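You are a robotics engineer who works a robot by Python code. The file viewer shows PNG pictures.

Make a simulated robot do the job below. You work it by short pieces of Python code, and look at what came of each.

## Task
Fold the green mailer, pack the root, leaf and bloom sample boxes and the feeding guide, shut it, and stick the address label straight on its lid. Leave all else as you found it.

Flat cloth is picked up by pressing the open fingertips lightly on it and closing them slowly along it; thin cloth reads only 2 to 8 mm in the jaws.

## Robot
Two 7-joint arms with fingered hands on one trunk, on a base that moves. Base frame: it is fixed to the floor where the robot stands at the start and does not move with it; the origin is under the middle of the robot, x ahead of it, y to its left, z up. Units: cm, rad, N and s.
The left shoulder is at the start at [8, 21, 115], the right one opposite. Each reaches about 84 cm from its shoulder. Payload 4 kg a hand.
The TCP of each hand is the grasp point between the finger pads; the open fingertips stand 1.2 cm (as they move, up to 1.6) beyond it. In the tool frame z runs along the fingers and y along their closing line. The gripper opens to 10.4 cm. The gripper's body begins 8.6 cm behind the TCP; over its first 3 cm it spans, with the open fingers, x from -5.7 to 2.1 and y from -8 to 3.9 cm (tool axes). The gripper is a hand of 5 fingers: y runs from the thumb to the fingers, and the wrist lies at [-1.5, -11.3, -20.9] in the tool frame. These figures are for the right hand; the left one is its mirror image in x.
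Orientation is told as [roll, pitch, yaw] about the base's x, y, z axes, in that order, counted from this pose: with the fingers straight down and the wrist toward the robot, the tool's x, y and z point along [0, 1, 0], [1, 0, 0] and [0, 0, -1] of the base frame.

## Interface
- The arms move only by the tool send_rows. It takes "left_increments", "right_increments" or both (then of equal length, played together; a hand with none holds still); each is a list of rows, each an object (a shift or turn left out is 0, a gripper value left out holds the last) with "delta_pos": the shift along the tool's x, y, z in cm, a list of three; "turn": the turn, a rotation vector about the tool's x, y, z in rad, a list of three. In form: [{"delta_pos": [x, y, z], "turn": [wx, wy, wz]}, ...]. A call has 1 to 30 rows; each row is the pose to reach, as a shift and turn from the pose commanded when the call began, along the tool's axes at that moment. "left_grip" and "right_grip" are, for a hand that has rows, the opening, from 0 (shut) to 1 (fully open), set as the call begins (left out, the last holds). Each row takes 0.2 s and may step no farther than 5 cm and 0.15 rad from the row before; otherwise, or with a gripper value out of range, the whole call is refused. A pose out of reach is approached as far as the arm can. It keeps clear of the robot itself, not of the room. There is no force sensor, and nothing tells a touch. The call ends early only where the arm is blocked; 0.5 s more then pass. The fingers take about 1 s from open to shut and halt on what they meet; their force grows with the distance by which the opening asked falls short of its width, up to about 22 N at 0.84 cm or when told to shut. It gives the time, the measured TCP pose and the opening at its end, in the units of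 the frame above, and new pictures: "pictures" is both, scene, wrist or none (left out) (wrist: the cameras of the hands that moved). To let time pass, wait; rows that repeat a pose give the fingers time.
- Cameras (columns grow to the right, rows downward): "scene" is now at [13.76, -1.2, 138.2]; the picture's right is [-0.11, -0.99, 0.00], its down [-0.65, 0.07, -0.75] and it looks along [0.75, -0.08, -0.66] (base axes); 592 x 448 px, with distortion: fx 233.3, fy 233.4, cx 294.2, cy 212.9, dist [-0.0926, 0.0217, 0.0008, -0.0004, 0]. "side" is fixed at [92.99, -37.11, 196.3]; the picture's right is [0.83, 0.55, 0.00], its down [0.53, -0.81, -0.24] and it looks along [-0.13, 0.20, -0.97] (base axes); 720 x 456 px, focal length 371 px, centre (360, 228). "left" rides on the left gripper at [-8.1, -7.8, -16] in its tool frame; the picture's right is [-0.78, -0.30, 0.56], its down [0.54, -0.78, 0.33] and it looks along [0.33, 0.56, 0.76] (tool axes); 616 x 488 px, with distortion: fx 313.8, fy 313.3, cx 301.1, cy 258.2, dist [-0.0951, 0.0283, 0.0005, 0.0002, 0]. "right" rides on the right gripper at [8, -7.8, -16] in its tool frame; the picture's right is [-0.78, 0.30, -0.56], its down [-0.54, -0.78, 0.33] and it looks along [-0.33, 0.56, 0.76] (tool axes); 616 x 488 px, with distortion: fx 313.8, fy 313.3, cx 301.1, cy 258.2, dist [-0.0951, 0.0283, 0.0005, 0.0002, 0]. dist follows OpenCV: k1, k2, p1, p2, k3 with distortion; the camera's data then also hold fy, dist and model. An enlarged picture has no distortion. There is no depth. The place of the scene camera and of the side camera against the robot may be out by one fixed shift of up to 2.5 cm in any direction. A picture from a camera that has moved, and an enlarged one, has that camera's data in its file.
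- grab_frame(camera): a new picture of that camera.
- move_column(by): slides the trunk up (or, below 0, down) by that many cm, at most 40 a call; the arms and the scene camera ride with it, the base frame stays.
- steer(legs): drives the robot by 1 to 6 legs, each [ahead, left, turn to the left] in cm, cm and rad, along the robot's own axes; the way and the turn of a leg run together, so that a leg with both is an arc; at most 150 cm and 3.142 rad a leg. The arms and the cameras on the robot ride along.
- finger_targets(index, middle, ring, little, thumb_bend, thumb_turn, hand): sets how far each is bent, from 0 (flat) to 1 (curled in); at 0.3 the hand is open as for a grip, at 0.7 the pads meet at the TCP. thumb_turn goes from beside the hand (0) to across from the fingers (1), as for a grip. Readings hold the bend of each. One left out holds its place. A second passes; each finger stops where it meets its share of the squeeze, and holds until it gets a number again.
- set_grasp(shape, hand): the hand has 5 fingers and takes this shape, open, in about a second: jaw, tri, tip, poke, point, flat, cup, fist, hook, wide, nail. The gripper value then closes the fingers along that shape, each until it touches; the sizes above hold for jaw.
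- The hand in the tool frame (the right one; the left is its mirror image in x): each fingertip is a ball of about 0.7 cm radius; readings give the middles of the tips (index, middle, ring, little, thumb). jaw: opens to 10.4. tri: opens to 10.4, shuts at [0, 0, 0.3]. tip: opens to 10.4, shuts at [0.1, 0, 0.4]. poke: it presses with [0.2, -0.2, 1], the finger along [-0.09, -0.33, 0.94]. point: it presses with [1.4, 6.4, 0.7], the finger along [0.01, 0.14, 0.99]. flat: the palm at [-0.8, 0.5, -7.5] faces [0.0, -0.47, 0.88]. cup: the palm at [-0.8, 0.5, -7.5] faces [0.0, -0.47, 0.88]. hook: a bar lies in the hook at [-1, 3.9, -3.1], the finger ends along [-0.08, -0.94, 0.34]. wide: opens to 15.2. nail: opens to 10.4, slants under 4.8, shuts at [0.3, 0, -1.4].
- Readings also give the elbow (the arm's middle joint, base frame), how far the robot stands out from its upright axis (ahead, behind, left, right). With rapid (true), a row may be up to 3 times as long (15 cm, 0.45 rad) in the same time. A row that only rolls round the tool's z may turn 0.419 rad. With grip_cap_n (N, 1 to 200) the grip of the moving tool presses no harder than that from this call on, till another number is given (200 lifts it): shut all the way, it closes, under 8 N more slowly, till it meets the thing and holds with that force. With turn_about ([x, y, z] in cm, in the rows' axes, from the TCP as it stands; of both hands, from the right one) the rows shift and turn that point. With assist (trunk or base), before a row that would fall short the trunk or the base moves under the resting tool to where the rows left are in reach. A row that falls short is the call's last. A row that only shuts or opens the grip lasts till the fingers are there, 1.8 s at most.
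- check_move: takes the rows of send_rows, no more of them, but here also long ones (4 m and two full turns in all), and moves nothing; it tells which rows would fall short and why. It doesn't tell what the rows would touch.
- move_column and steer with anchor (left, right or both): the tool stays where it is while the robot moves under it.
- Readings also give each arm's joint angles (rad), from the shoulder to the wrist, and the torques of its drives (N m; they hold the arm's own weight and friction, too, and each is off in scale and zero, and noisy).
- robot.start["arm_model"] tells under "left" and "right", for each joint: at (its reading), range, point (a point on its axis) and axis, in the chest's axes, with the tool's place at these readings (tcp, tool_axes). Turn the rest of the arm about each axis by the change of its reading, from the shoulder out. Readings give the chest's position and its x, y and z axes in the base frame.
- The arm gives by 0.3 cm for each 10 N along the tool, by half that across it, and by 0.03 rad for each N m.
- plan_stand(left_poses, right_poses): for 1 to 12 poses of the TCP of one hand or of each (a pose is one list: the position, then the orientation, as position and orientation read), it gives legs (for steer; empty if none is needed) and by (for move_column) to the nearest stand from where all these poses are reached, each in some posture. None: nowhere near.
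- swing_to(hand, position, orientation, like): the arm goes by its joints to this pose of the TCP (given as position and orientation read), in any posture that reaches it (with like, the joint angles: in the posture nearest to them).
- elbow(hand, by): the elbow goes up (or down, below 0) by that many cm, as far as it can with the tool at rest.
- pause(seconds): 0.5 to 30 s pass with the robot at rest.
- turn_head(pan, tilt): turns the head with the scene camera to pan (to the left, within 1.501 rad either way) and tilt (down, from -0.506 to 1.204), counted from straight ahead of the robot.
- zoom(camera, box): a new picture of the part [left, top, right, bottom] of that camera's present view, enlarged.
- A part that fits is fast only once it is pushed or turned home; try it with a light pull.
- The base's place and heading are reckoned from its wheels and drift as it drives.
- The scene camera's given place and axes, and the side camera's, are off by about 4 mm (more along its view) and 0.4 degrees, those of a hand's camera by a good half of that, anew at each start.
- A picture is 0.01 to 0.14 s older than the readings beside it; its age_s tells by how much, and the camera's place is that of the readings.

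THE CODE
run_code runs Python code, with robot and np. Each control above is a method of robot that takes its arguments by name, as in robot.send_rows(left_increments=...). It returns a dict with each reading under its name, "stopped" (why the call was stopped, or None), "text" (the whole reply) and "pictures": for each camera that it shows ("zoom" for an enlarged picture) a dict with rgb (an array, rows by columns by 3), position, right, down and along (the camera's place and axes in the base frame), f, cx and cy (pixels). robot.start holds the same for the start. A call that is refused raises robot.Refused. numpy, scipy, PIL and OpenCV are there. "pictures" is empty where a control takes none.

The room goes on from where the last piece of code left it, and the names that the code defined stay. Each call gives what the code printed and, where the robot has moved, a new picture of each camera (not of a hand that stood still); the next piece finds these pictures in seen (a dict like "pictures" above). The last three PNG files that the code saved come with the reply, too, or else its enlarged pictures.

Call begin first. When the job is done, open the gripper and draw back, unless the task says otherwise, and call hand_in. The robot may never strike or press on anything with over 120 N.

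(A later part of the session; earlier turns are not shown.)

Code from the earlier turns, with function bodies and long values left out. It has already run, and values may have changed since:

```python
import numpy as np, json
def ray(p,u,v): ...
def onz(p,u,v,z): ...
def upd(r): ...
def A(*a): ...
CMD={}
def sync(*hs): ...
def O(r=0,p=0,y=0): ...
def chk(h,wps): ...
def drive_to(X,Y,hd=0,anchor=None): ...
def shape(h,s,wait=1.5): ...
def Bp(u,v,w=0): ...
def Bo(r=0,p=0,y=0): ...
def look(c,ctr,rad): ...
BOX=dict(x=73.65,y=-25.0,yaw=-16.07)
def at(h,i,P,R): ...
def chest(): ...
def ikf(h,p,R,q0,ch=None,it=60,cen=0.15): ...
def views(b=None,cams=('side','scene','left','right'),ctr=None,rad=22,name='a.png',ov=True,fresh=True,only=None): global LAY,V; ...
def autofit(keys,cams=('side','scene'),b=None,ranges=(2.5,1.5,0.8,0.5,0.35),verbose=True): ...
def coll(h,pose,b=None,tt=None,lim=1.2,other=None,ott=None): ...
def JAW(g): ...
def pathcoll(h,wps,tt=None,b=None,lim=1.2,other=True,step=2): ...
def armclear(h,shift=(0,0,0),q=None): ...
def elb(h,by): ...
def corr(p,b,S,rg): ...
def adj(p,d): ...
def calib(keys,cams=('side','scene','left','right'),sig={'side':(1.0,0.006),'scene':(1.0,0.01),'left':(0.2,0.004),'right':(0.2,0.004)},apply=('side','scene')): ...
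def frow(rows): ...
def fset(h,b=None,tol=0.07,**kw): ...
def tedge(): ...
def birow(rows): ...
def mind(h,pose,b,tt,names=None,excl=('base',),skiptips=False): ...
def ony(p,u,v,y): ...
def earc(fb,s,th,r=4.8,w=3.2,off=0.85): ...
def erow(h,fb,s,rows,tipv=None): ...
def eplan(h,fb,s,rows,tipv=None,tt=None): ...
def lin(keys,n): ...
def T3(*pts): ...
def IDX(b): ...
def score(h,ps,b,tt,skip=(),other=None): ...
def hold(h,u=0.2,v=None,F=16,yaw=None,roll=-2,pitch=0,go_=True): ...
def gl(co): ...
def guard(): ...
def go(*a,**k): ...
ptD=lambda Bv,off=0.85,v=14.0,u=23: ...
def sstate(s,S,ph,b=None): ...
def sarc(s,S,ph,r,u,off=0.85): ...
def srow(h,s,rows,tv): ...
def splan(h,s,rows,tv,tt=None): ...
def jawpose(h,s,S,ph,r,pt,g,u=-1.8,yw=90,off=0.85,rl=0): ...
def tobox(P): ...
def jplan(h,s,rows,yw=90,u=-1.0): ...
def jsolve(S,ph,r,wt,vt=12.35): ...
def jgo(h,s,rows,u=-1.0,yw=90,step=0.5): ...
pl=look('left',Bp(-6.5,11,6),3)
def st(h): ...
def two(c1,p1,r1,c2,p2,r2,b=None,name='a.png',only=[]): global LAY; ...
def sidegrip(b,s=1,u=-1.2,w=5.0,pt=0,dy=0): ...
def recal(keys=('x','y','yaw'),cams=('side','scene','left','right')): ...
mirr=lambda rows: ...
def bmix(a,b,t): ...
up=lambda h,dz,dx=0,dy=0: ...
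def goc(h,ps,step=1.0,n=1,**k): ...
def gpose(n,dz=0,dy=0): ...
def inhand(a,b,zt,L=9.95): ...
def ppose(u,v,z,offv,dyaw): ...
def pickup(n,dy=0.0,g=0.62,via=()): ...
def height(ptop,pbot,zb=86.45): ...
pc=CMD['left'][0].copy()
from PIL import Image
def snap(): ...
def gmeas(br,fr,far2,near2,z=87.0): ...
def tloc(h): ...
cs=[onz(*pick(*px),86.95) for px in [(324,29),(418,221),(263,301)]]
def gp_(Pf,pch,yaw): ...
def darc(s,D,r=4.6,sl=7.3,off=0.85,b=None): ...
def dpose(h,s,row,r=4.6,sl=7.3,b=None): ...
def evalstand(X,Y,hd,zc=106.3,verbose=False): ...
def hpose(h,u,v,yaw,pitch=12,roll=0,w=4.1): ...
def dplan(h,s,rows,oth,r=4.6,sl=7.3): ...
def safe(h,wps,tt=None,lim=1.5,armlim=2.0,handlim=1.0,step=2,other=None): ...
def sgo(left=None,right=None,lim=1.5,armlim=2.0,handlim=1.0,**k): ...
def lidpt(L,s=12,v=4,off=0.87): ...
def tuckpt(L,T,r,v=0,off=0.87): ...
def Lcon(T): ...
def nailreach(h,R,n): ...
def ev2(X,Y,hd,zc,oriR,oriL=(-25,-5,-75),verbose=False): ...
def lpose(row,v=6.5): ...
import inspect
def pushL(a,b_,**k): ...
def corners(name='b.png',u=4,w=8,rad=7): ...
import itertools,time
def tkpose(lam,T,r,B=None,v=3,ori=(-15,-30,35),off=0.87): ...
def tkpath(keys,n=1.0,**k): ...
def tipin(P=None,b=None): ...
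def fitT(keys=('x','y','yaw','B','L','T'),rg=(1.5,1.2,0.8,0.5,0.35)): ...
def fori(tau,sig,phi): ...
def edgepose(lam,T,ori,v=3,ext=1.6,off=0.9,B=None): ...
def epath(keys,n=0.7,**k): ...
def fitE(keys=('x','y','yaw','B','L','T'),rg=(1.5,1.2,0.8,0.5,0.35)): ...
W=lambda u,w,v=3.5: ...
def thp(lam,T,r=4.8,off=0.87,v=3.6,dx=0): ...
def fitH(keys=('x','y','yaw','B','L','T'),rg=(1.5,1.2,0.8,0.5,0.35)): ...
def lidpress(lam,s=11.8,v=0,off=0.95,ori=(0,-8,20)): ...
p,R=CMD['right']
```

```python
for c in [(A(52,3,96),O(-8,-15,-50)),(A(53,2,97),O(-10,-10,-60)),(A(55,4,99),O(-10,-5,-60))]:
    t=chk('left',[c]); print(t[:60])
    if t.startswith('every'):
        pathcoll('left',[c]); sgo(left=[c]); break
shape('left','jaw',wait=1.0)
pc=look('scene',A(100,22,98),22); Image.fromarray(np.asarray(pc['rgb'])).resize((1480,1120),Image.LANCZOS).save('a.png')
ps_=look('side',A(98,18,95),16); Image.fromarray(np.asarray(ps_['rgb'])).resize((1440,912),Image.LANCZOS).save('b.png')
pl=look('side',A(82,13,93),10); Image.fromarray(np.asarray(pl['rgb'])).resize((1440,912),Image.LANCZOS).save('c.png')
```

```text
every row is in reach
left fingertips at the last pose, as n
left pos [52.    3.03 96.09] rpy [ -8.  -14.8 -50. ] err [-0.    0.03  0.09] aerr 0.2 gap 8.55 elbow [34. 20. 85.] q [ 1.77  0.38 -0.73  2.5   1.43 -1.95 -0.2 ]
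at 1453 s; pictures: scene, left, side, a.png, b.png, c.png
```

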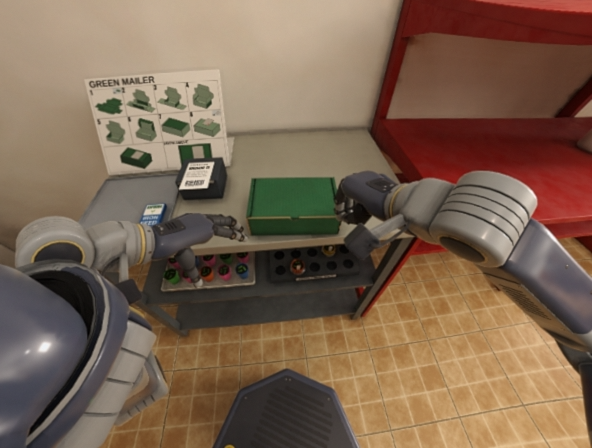

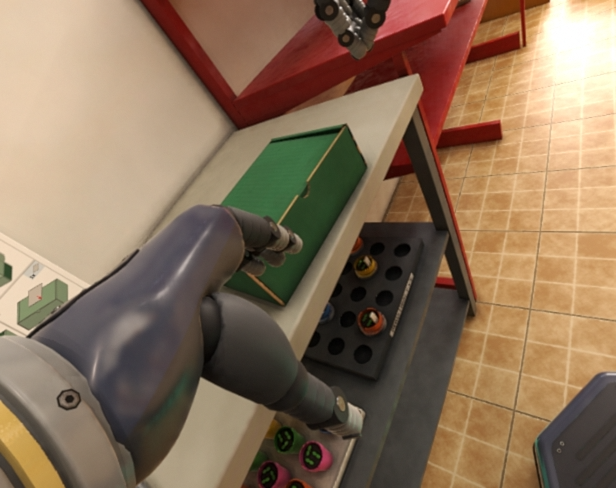

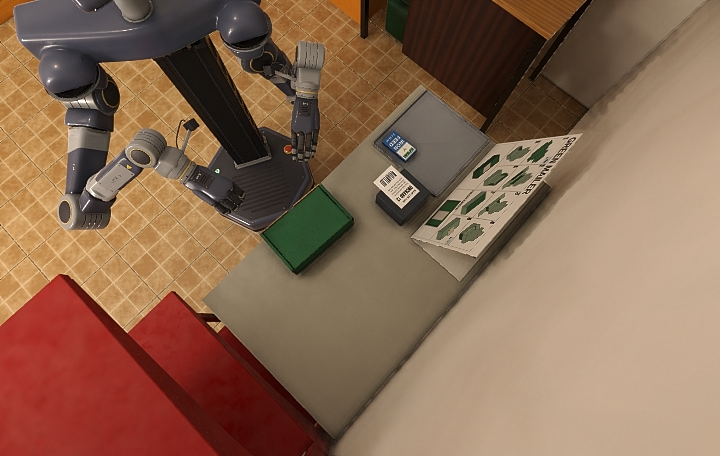

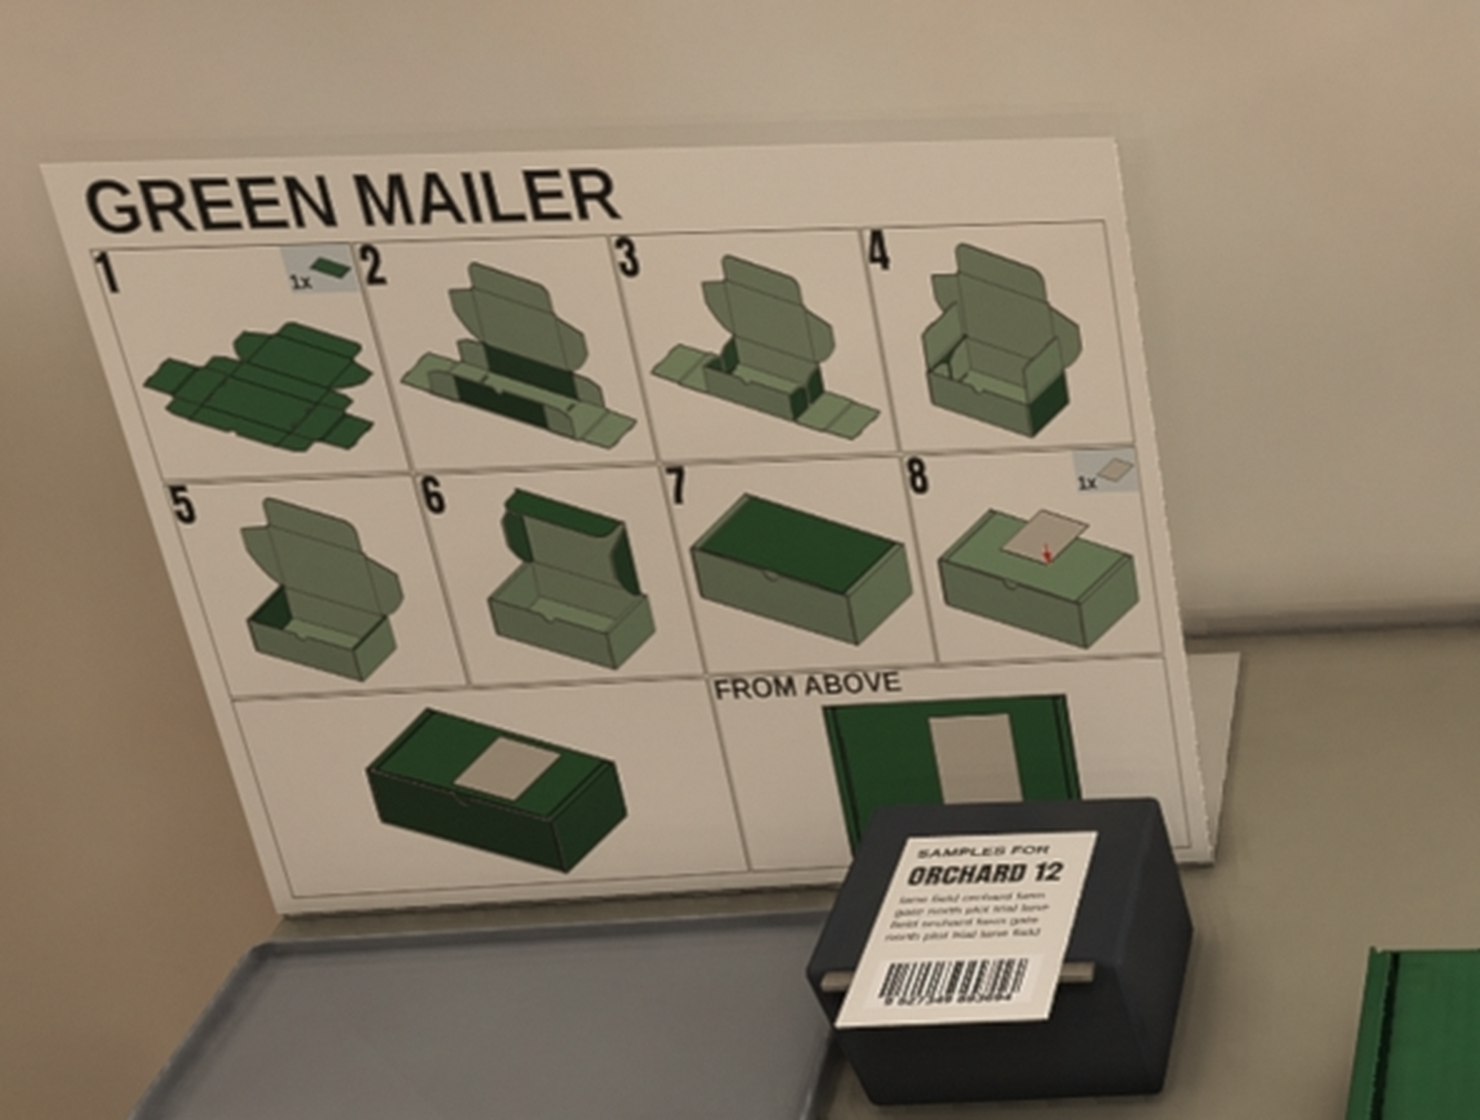

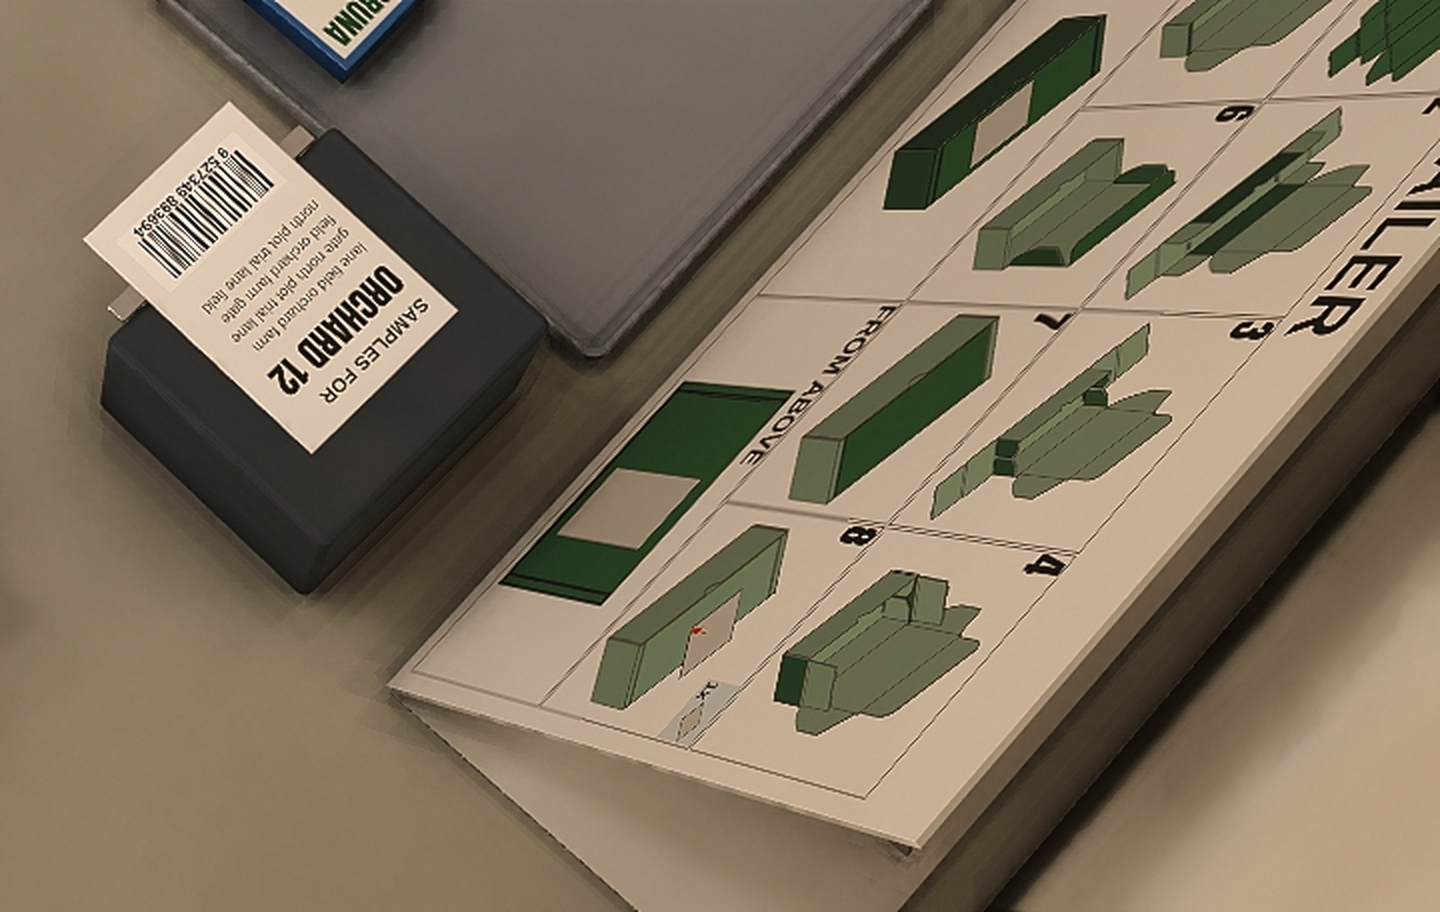

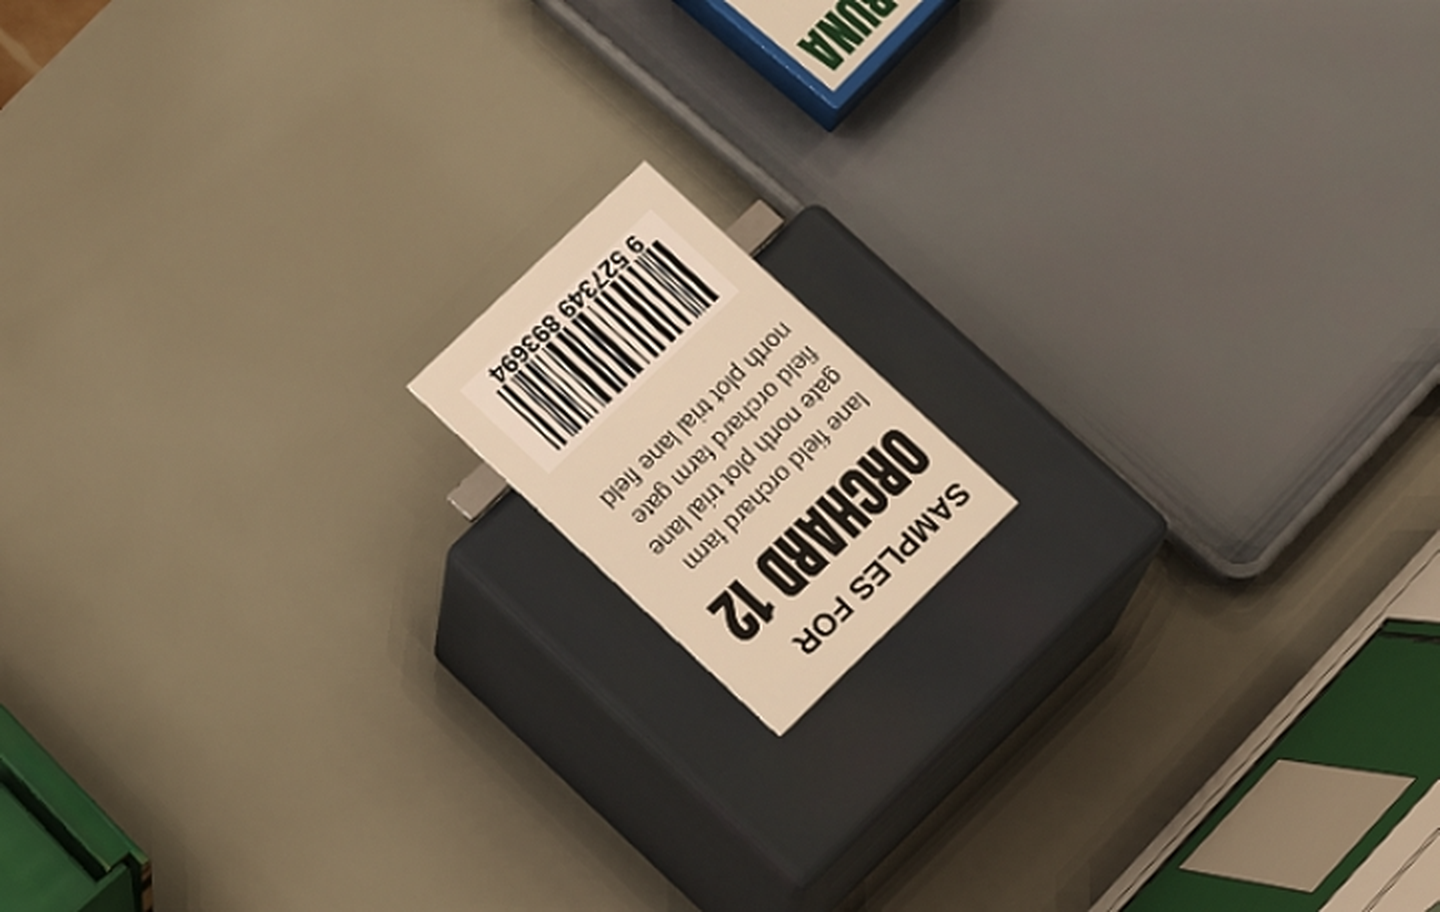

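```python
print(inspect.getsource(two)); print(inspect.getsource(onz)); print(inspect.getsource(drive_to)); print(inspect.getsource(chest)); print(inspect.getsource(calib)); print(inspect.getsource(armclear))
sc_=pl['rgb'].shape[1]/1440; sa=pc['rgb'].shape[1]/1480
cs=[(645,161),(406,385),(779,736),(1018,502)]; ca=[(836,1026),(1049,1018),(1098,831),(908,838)]
for a,b in zip(cs,ca):
    print(onz(pl,(np.array(a)+.5)*sc_-.5,93.6).round(2), onz(pc,(np.array(b)+.5)*sa-.5,93.6).round(2))
```

```text
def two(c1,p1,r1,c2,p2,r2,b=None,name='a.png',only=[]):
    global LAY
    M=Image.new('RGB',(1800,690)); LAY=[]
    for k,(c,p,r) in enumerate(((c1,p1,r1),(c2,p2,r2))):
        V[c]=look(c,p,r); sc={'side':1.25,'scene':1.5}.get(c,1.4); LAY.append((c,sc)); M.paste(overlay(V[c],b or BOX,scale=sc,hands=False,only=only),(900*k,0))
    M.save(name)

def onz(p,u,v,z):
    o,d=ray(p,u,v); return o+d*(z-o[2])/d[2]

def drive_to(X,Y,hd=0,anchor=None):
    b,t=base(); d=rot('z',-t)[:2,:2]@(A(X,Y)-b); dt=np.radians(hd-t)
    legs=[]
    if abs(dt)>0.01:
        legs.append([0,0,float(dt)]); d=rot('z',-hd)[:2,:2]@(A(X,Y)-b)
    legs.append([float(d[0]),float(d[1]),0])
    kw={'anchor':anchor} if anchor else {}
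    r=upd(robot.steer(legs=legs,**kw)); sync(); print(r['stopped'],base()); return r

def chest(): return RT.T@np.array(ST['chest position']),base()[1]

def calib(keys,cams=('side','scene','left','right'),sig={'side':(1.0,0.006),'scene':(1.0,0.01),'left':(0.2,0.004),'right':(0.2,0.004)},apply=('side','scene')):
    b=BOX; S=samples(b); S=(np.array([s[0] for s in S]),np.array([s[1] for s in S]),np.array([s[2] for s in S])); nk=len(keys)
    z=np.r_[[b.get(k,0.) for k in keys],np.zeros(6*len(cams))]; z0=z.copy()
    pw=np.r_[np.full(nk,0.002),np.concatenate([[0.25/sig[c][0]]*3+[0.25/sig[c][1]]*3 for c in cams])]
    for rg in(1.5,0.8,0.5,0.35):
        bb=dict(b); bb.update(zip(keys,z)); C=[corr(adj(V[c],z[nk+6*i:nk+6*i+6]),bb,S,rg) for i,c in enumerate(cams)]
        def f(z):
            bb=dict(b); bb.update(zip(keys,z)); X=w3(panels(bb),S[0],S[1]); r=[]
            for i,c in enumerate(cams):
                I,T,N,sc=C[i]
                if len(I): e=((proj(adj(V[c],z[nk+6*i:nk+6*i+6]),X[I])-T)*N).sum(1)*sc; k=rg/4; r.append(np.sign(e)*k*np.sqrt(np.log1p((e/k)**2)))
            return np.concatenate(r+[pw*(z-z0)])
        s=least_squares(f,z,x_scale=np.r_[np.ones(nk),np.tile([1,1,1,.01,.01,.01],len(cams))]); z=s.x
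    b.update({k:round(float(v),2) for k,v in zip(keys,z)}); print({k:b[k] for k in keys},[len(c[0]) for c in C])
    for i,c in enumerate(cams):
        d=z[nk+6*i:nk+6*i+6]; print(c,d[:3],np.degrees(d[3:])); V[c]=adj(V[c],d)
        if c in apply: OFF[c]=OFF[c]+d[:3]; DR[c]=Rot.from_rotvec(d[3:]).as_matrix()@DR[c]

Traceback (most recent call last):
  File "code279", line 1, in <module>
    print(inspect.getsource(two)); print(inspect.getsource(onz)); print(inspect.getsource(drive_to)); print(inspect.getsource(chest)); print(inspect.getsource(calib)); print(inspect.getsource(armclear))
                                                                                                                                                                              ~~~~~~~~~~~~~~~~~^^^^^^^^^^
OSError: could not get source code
at 1453 s; pictures: none, as the robot has not moved
```

```python
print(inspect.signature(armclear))
sc_=pl['rgb'].shape[1]/1440; sa=pc['rgb'].shape[1]/1480
cs=[(645,161),(406,385),(779,736),(1018,502)]; ca=[(836,1026),(1049,1018),(1098,831),(908,838)]
def tri2(rs):
    M=np.zeros((3,3)); y=np.zeros(3)
    for o,d in rs: d=d/np.linalg.norm(d); Pm=np.eye(3)-np.outer(d,d); M+=Pm; y+=Pm@o
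    X=np.linalg.solve(M,y); return X,[round(float(np.linalg.norm(np.cross(X-o,d/np.linalg.norm(d)))),2) for o,d in rs]
for a,b in zip(cs,ca):
    a=(np.array(a)+.5)*sc_-.5; b=(np.array(b)+.5)*sa-.5
    print(onz(pl,*a,93.6).round(2), onz(pc,*b,93.6).round(2), tri2([ray(pl,*a),ray(pc,*b)]))
print(chest())
res=[]
qL=np.array([0.8,0.2,0,1.8,0,0,0.]); qR=np.array([0,1.3,-1.1,1.4,0.9,-1.3,0.5])
for bx,by,cz,yw in itertools.product((8,14,20),(-16,-10,-4),(100,106,112),(0,-20)):
    ch=(A(bx+0.2,by,cz),0); ms=[]
    for P,pt,y_ in ((A(76.4,13.5,93.6),-72,yw),(A(72,13.5,100),-72,yw),(A(65,-15,96.5),-72,yw-5)):
        q,e,m,el=ikf('left',P,O(0,pt,y_),qL,ch=ch,it=60); ms.append(round(m,2) if e<0.3 else -1)
    q,e,m,el=ikf('right',A(75,-16,94.5),O(0,0,50),qR,ch=ch,it=60); ms.append(round(m,2) if e<0.3 else -1)
    res.append((min(ms),(bx,by,cz,yw),ms))
res.sort(key=lambda r:-r[0])
for r in res[:14]: print(r)
```

```text
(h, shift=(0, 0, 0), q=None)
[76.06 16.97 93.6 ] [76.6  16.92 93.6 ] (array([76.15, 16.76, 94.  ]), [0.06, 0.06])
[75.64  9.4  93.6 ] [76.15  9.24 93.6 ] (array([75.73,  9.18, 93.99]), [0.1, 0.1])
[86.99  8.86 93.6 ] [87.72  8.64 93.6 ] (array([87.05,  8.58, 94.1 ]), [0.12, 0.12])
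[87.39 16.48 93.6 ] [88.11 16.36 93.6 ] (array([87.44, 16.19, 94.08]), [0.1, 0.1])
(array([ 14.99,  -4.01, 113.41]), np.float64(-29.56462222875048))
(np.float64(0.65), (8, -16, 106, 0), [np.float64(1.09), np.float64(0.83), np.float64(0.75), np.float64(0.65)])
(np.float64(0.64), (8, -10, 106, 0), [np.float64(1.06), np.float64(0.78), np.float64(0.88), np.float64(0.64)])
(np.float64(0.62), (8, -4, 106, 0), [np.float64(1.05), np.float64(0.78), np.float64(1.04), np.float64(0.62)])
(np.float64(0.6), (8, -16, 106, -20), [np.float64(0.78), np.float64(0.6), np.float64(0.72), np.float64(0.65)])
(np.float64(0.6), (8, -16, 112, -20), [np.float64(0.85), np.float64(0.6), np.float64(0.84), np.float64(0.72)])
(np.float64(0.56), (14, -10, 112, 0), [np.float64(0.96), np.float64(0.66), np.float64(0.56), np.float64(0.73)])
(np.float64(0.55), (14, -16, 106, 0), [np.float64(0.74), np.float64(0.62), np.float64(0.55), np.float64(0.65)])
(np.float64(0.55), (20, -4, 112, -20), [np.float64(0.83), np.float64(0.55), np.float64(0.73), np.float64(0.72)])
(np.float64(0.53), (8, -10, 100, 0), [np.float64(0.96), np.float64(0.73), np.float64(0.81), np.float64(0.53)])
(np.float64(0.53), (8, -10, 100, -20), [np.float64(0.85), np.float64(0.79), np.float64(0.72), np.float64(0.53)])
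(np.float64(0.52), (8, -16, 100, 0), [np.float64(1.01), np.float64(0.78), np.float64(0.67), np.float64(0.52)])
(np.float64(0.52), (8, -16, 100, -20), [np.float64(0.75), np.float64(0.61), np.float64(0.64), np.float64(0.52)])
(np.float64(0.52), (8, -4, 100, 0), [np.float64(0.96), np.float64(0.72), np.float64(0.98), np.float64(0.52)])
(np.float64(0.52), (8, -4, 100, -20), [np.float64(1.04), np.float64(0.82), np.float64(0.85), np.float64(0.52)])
at 1453 s; pictures: none, as the robot has not moved
```

```python
BOX.update(B=92,L=89.5,T=90)
views(BOX,rad=16); autofit(['x','y','yaw','B'],cams=('side','scene','left','right'),ranges=(0.8,0.5,0.35)); BOX['L']=181.7-BOX['B']
sgo(right=[(A(50,-24,104),O(0,-15,15))])
drive_to(10,-10,0)
print(CMD['left'][0],CMD['right'][0],chest())
upd(robot.turn_head(pan=0.05,tilt=0.8))
views(BOX,rad=24)
```

```text
{'x': 70.44, 'y': -13.2, 'yaw': -5.47, 'B': 97.78} n [138, 102, 185, 129] med 0.08
right pos [ 50.07 -24.02 104.05] rpy [  0.2 -15.1  14.8] err [ 0.07 -0.02  0.05] aerr 0.2 gap 0.0 elbow [ 24. -52. 103.] q [ 0.53  1.27 -0.99  2.16  1.03 -1.49  0.61]
None (array([10.09, -9.67]), np.float64(0.6302535746439045))
[38.67 14.88 96.12] [ 50.51  -9.55 104.13] (array([ 10.11,  -9.72, 113.48]), np.float64(0.6302535746439045))
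at 1458 s; pictures: scene, right, left, side, a.png
```

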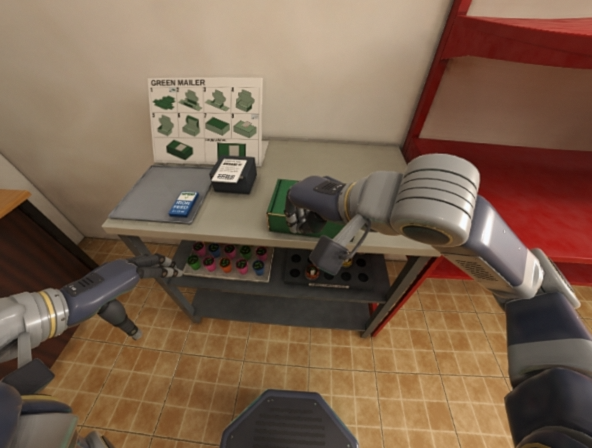

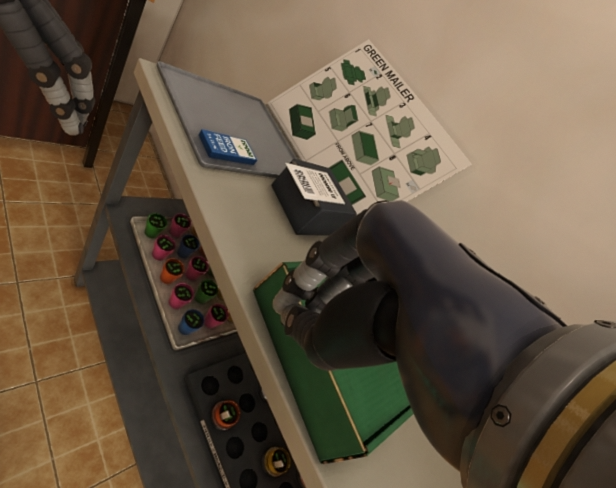

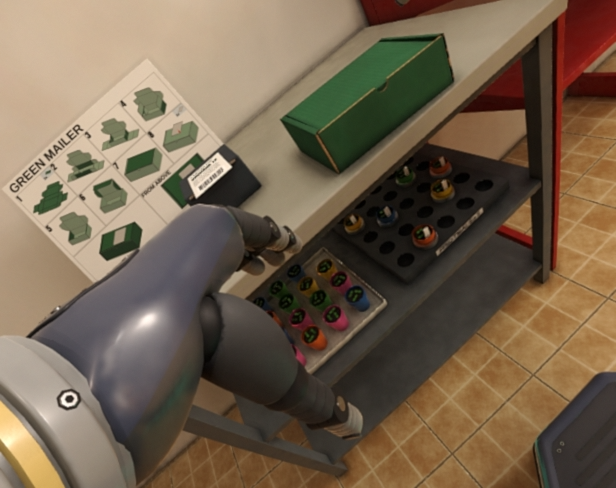

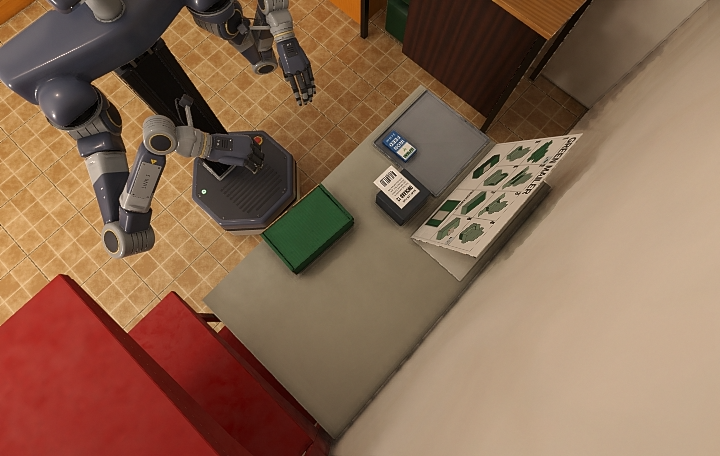

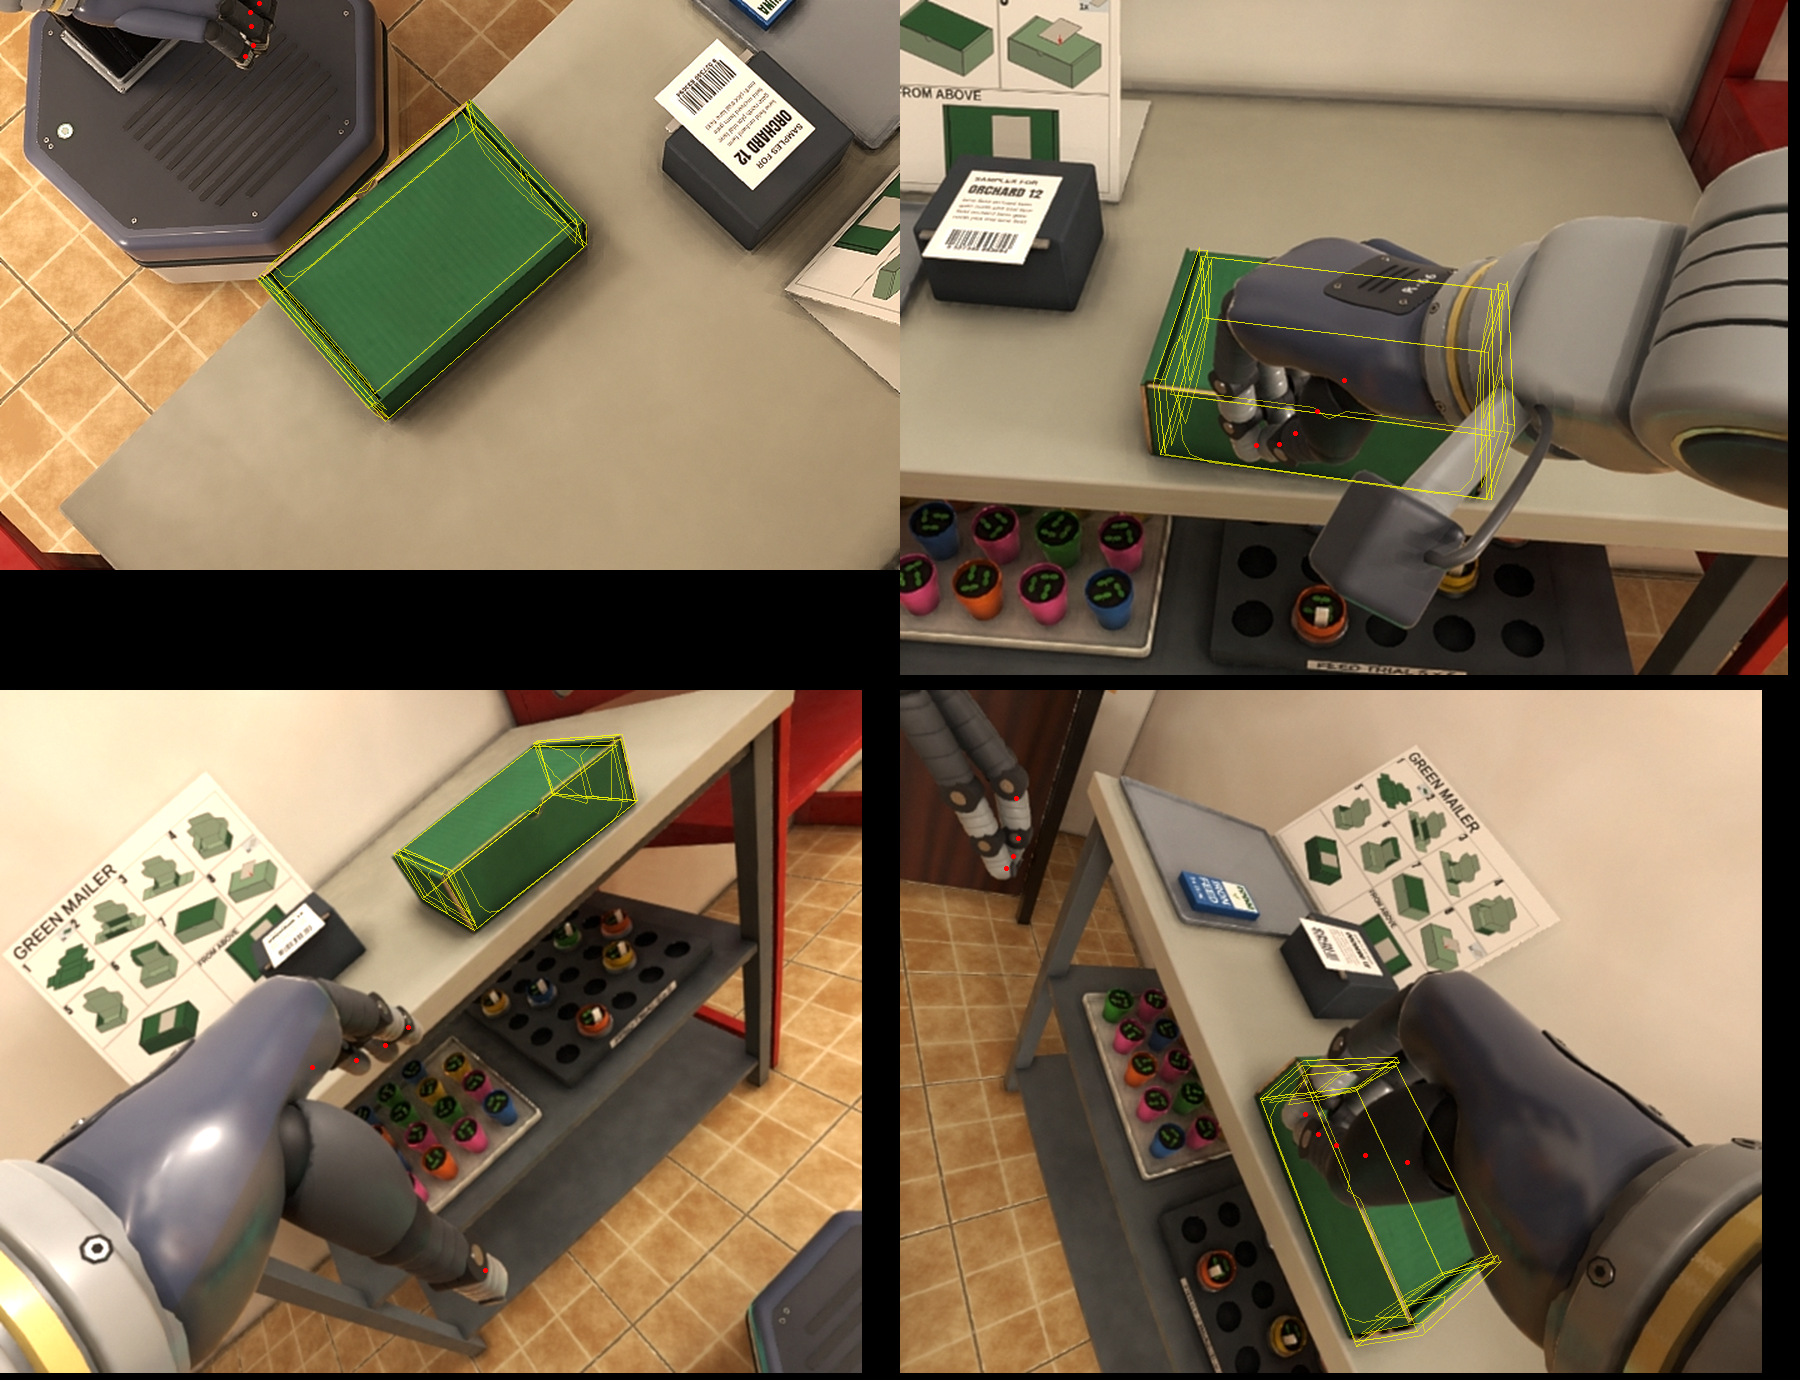

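```python
BOX.update(B=92,L=89.7,T=90)
sgo(right=[(A(50,-30,106),O(0,-15,10))])
upd(robot.move_column(by=-5)); sync(); print(chest(),CMD['left'][0],CMD['right'][0])
sgo(left=[(A(46,12,97),O(0,-30,-15))])
recal(('x','y','yaw'))
```

```text
right pos [ 49.92 -29.84 105.89] rpy [ -0.  -15.1  10.1] err [-0.08  0.16 -0.11] aerr 0.2 gap 0.0 elbow [ 30. -57. 103.] q [ 1.1   1.28 -0.79  2.37  1.15 -1.74  0.74]
(array([  9.97,  -9.87, 108.56]), np.float64(0.6302535746439045)) [38.52 14.88 91.1 ] [ 50.01 -29.72 100.91]
left hand would fall short: row 1, 2, 3, 4 (row 1: the arm would meet the robot's body; short by 1.4 cm and 0.052 rad; the last pose is in reach with the trunk moved by -10.0 cm; with assist the robot looks for a place from which the rows are in reach)
left fingertips at the last pose, as now bent (base frame): [[51.9, 1.2, 99.6], [52.7, 2.7, 99.6], [53.2, 4.4, 99.9], [52.9, 6.2, 101.4], [42.8, 6.2, 93.8]]
Traceback (most recent call last):
  File "code282", line 4, in <module>
    sgo(left=[(A(46,12,97),O(0,-30,-15))])
    ~~~^^^^^^^^^^^^^^^^^^^^^^^^^^^^^^^^^^^
  File "code217", line 24, in sgo
    return go(left=left,right=right,**k)
  File "code91", line 8, in go
    guard(); return _go0(*a,**k)
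                    ~~~~^^^^^^^^
  File "code17", line 14, in go
    if 'fall short' in t: print(t); raise Stop('would fall short')
                                    ^^^^^^^^^^^^^^^^^^^^^^^^^^^^^^
Stop: would fall short
at 1462 s; pictures: scene, right, left, side
```

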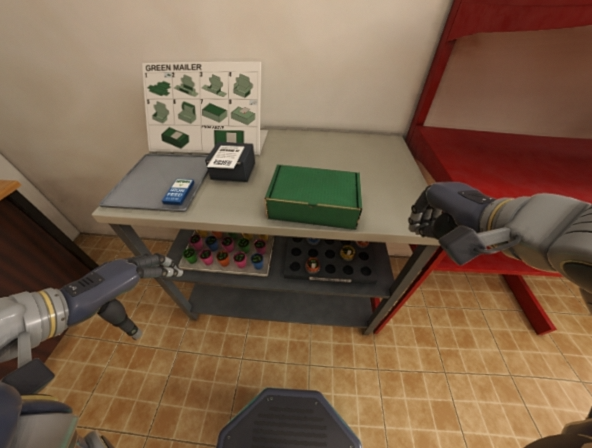

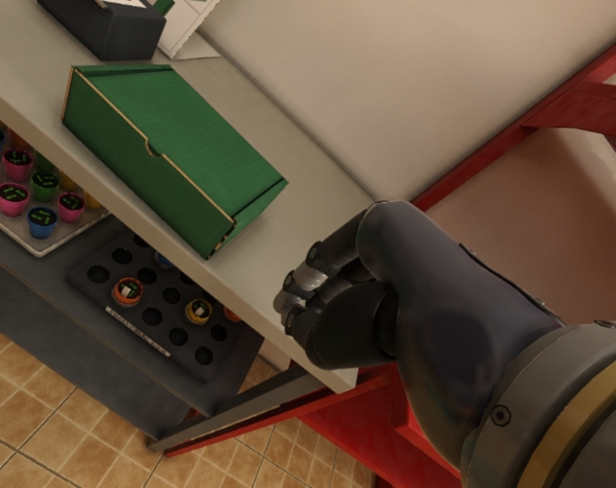

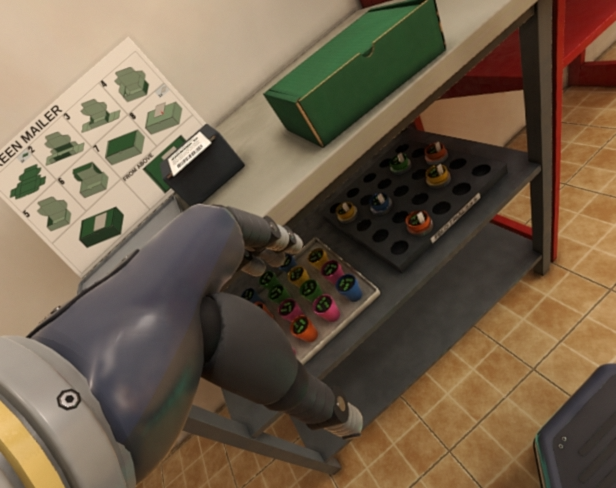

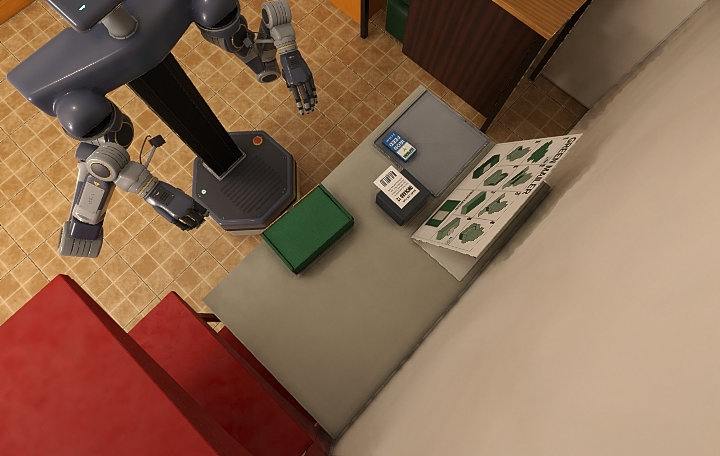

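```python
p,R=CMD['left']
for wl in ([(p+A(9,0,0),R),(A(53,14,96),O(0,-40,-15))],[(p+A(10,3,0),R),(A(54,16,96),O(0,-40,-15))],[(p+A(12,0,-2),R),(A(54,14,96),O(0,-30,-20))]):
    t=chk('left',wl); print(t[:150])
    if t.startswith('every'):
        pathcoll('left',wl); sgo(left=wl); break
recal(('x','y','yaw'))
```

```text
every row is in reach
left fingertips at the last pose, as now bent (base frame): [[58.7, 2.2, 99.5], [59.5, 3.7, 99.4], [60.0, 5.4, 99.7], [59.3, 7.3
left pos [52.98 14.15 95.98] rpy [ -0.1 -40.  -15. ] err [-0.02  0.15 -0.02] aerr 0.0 gap 10.18 elbow [17. 17. 79.] q [ 1.45  0.23 -0.89  2.41  0.91 -1.29 -0.34]
{'x': 70.44, 'y': -13.15, 'yaw': -5.19} n [147] med 0.02
{'x': 70.31, 'y': -12.58, 'yaw': -5.16} [164, 197, 195, 206]
side [-0.1   0.48  0.06] [0.04 0.01 0.  ]
scene [-0.13 -0.14  0.08] [ 0.12  0.06 -0.31]
left [0.12 0.1  0.07] [ 0.01 -0.03  0.26]
right [-0.1  -0.1   0.18] [-0.07 -0.2  -0.06]
{'x': 70.34, 'y': -12.57, 'yaw': -5.17} [165, 198, 192, 199]
side [ 0.02  0.02 -0.  ] [-0. -0.  0.]
scene [0.05 0.01 0.04] [ 0.05  0.04 -0.04]
left [0.03 0.   0.02] [-0.    0.04  0.03]
right [-0.03 -0.01  0.04] [-0.03  0.    0.02]
world shift [-0.1   0.58  0.  ] 0.020000000000000462
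at 1464 s; pictures: scene, left, side, a.png
```

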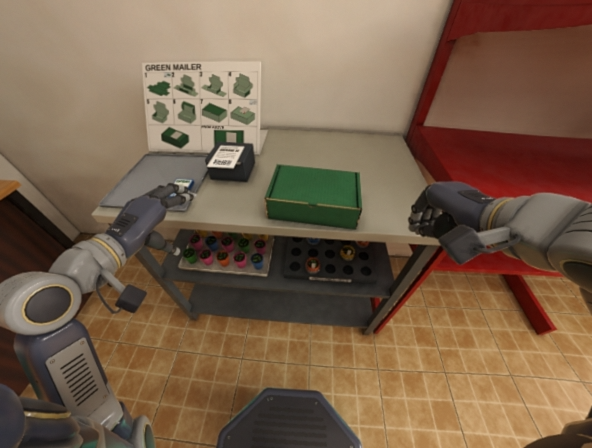

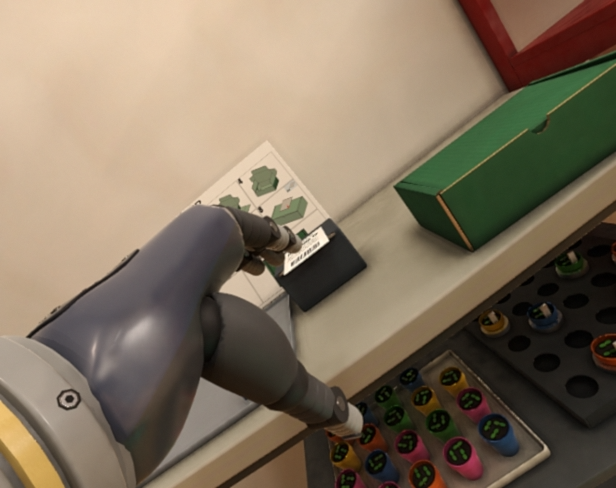

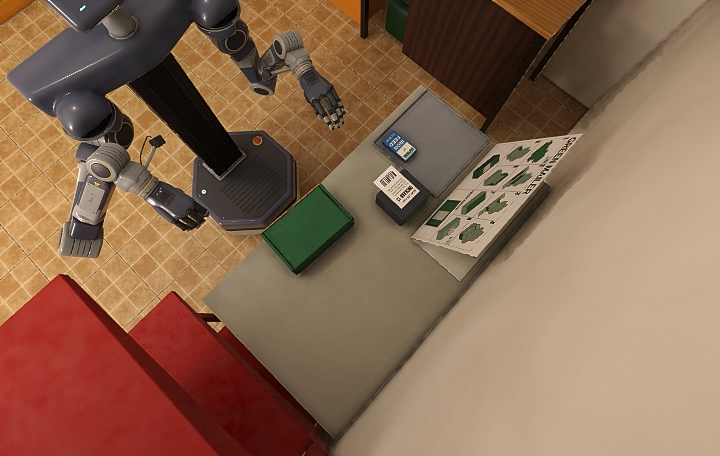

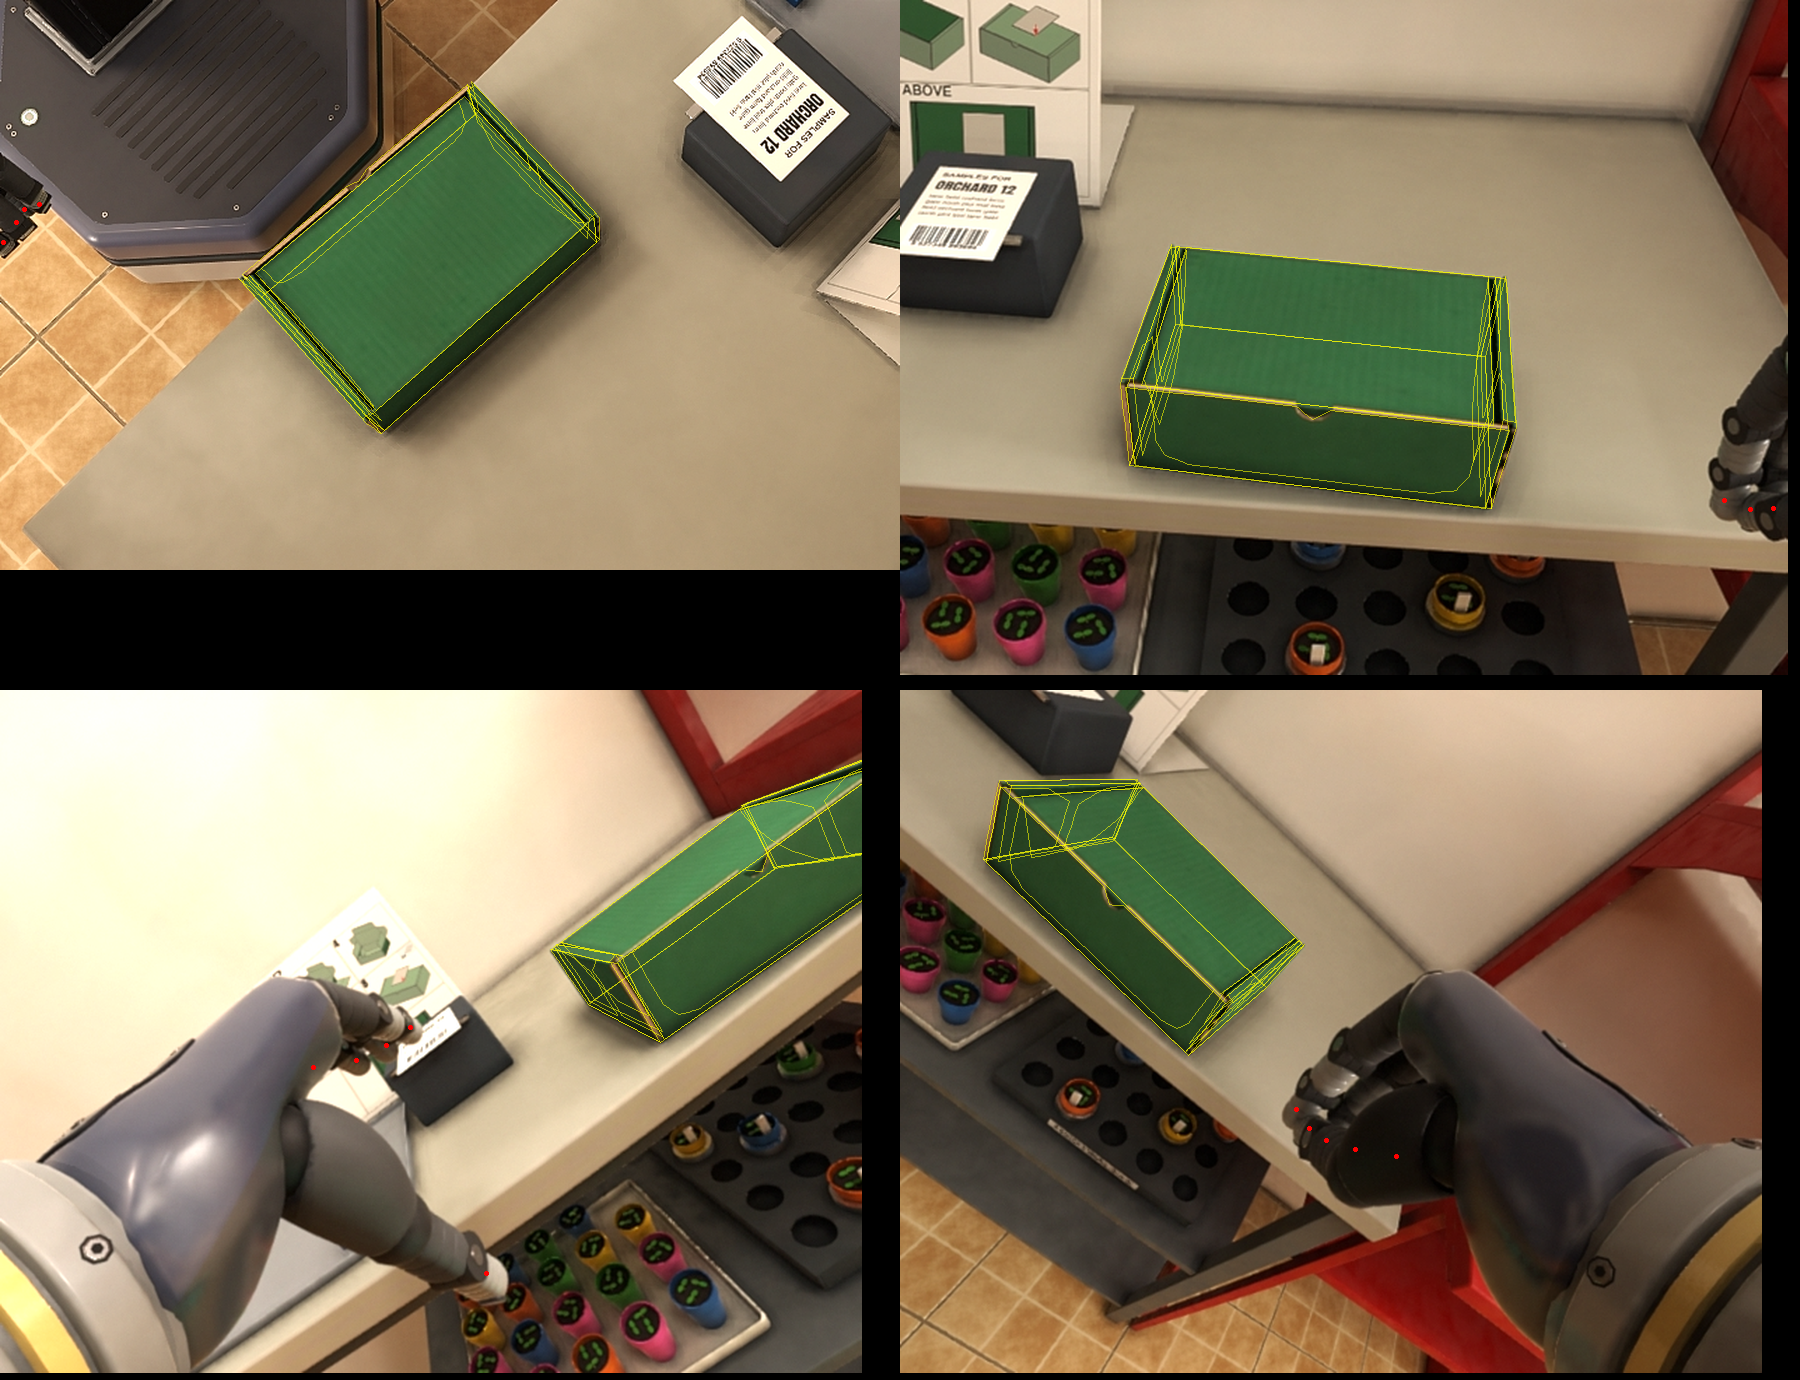

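```python
Rn=Bo(0,-45,0); TJ2=A(-0.25,0.3,0.4)
N=lambda u,w=3.6: at('right',TJ2,Bp(u,-1.2,w),Rn)
w0=[N(-15,10),N(-11),N(-9)]; pathcoll('right',w0); 
print(coll('right',N(-5.3),dict(BOX,x=BOX['x']+3),lim=1.2))
sgo(right=w0)
sgo(right=[N(-5.3)],step=0.5); sgo(right=[N(-9),N(-14,10)])
sgo(right=[(A(52,-30,102),O(0,-15,10))])
BOX['x']+=3
views(BOX,rad=20); autofit(['x','y','yaw'],cams=('side','scene','left','right')); views(BOX,fresh=False)
```

```text
14 [ 60.8  -12.66  89.97] F-indexT 0.6; F-middle2 0.2; L-middle2 0.9; T-indexT 1.2; T-middle2 0.7
F-indexT -0.1; F-middle2 -0.6; L-middle2 0.3; T-indexT 0.5; T-middle2 -0.0
right pos [ 60.7  -12.77  89.93] rpy [  0.4 -44.8  -5.6] err [-0.1  -0.11 -0.04] aerr 0.4 gap 0.0 elbow [ 47. -34. 115.] q [ 0.08  1.75 -2.21  1.99  0.27 -1.81  2.3 ]
right pos [ 64.39 -13.    89.89] rpy [  0.4 -44.8  -5.6] err [-0.1  -0.   -0.08] aerr 0.4 gap 0.0 elbow [ 47. -35. 115.] q [ 0.12  1.76 -2.21  1.9   0.25 -1.67  2.27]
right pos [ 55.81 -11.95  96.31] rpy [  0.4 -44.8  -5.4] err [-0.01  0.26 -0.06] aerr 0.3 gap 0.0 elbow [ 46. -34. 118.] q [ 0.05  1.88 -2.    2.17  0.46 -1.97  2.23]
right hand would fall short: row 3 (row 3: the arm would meet the robot's body; short by 0.9 cm and 0.035 rad; another posture of the arm reaches the last pose; with assist the robot looks for a place from which the rows are in reach)
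right fingertips at the last pose, as now bent (base frame): [[46.6, -38.0, 101.8], [46.1, -39.8, 101.8], [46.3, -41.4, 102.1], [46.1, -42.8, 103.4], [46.0, -38.7, 102.0]]
Traceback (most recent call last):
  File "code284", line 7, in <module>
    sgo(right=[(A(52,-30,102),O(0,-15,10))])
    ~~~^^^^^^^^^^^^^^^^^^^^^^^^^^^^^^^^^^^^^
  File "code217", line 24, in sgo
    return go(left=left,right=right,**k)
  File "code91", line 8, in go
    guard(); return _go0(*a,**k)
                    ~~~~^^^^^^^^
  File "code17", line 14, in go
    if 'fall short' in t: print(t); raise Stop('would fall short')
                                    ^^^^^^^^^^^^^^^^^^^^^^^^^^^^^^
Stop: would fall short
at 1471 s; pictures: scene, right, side
```

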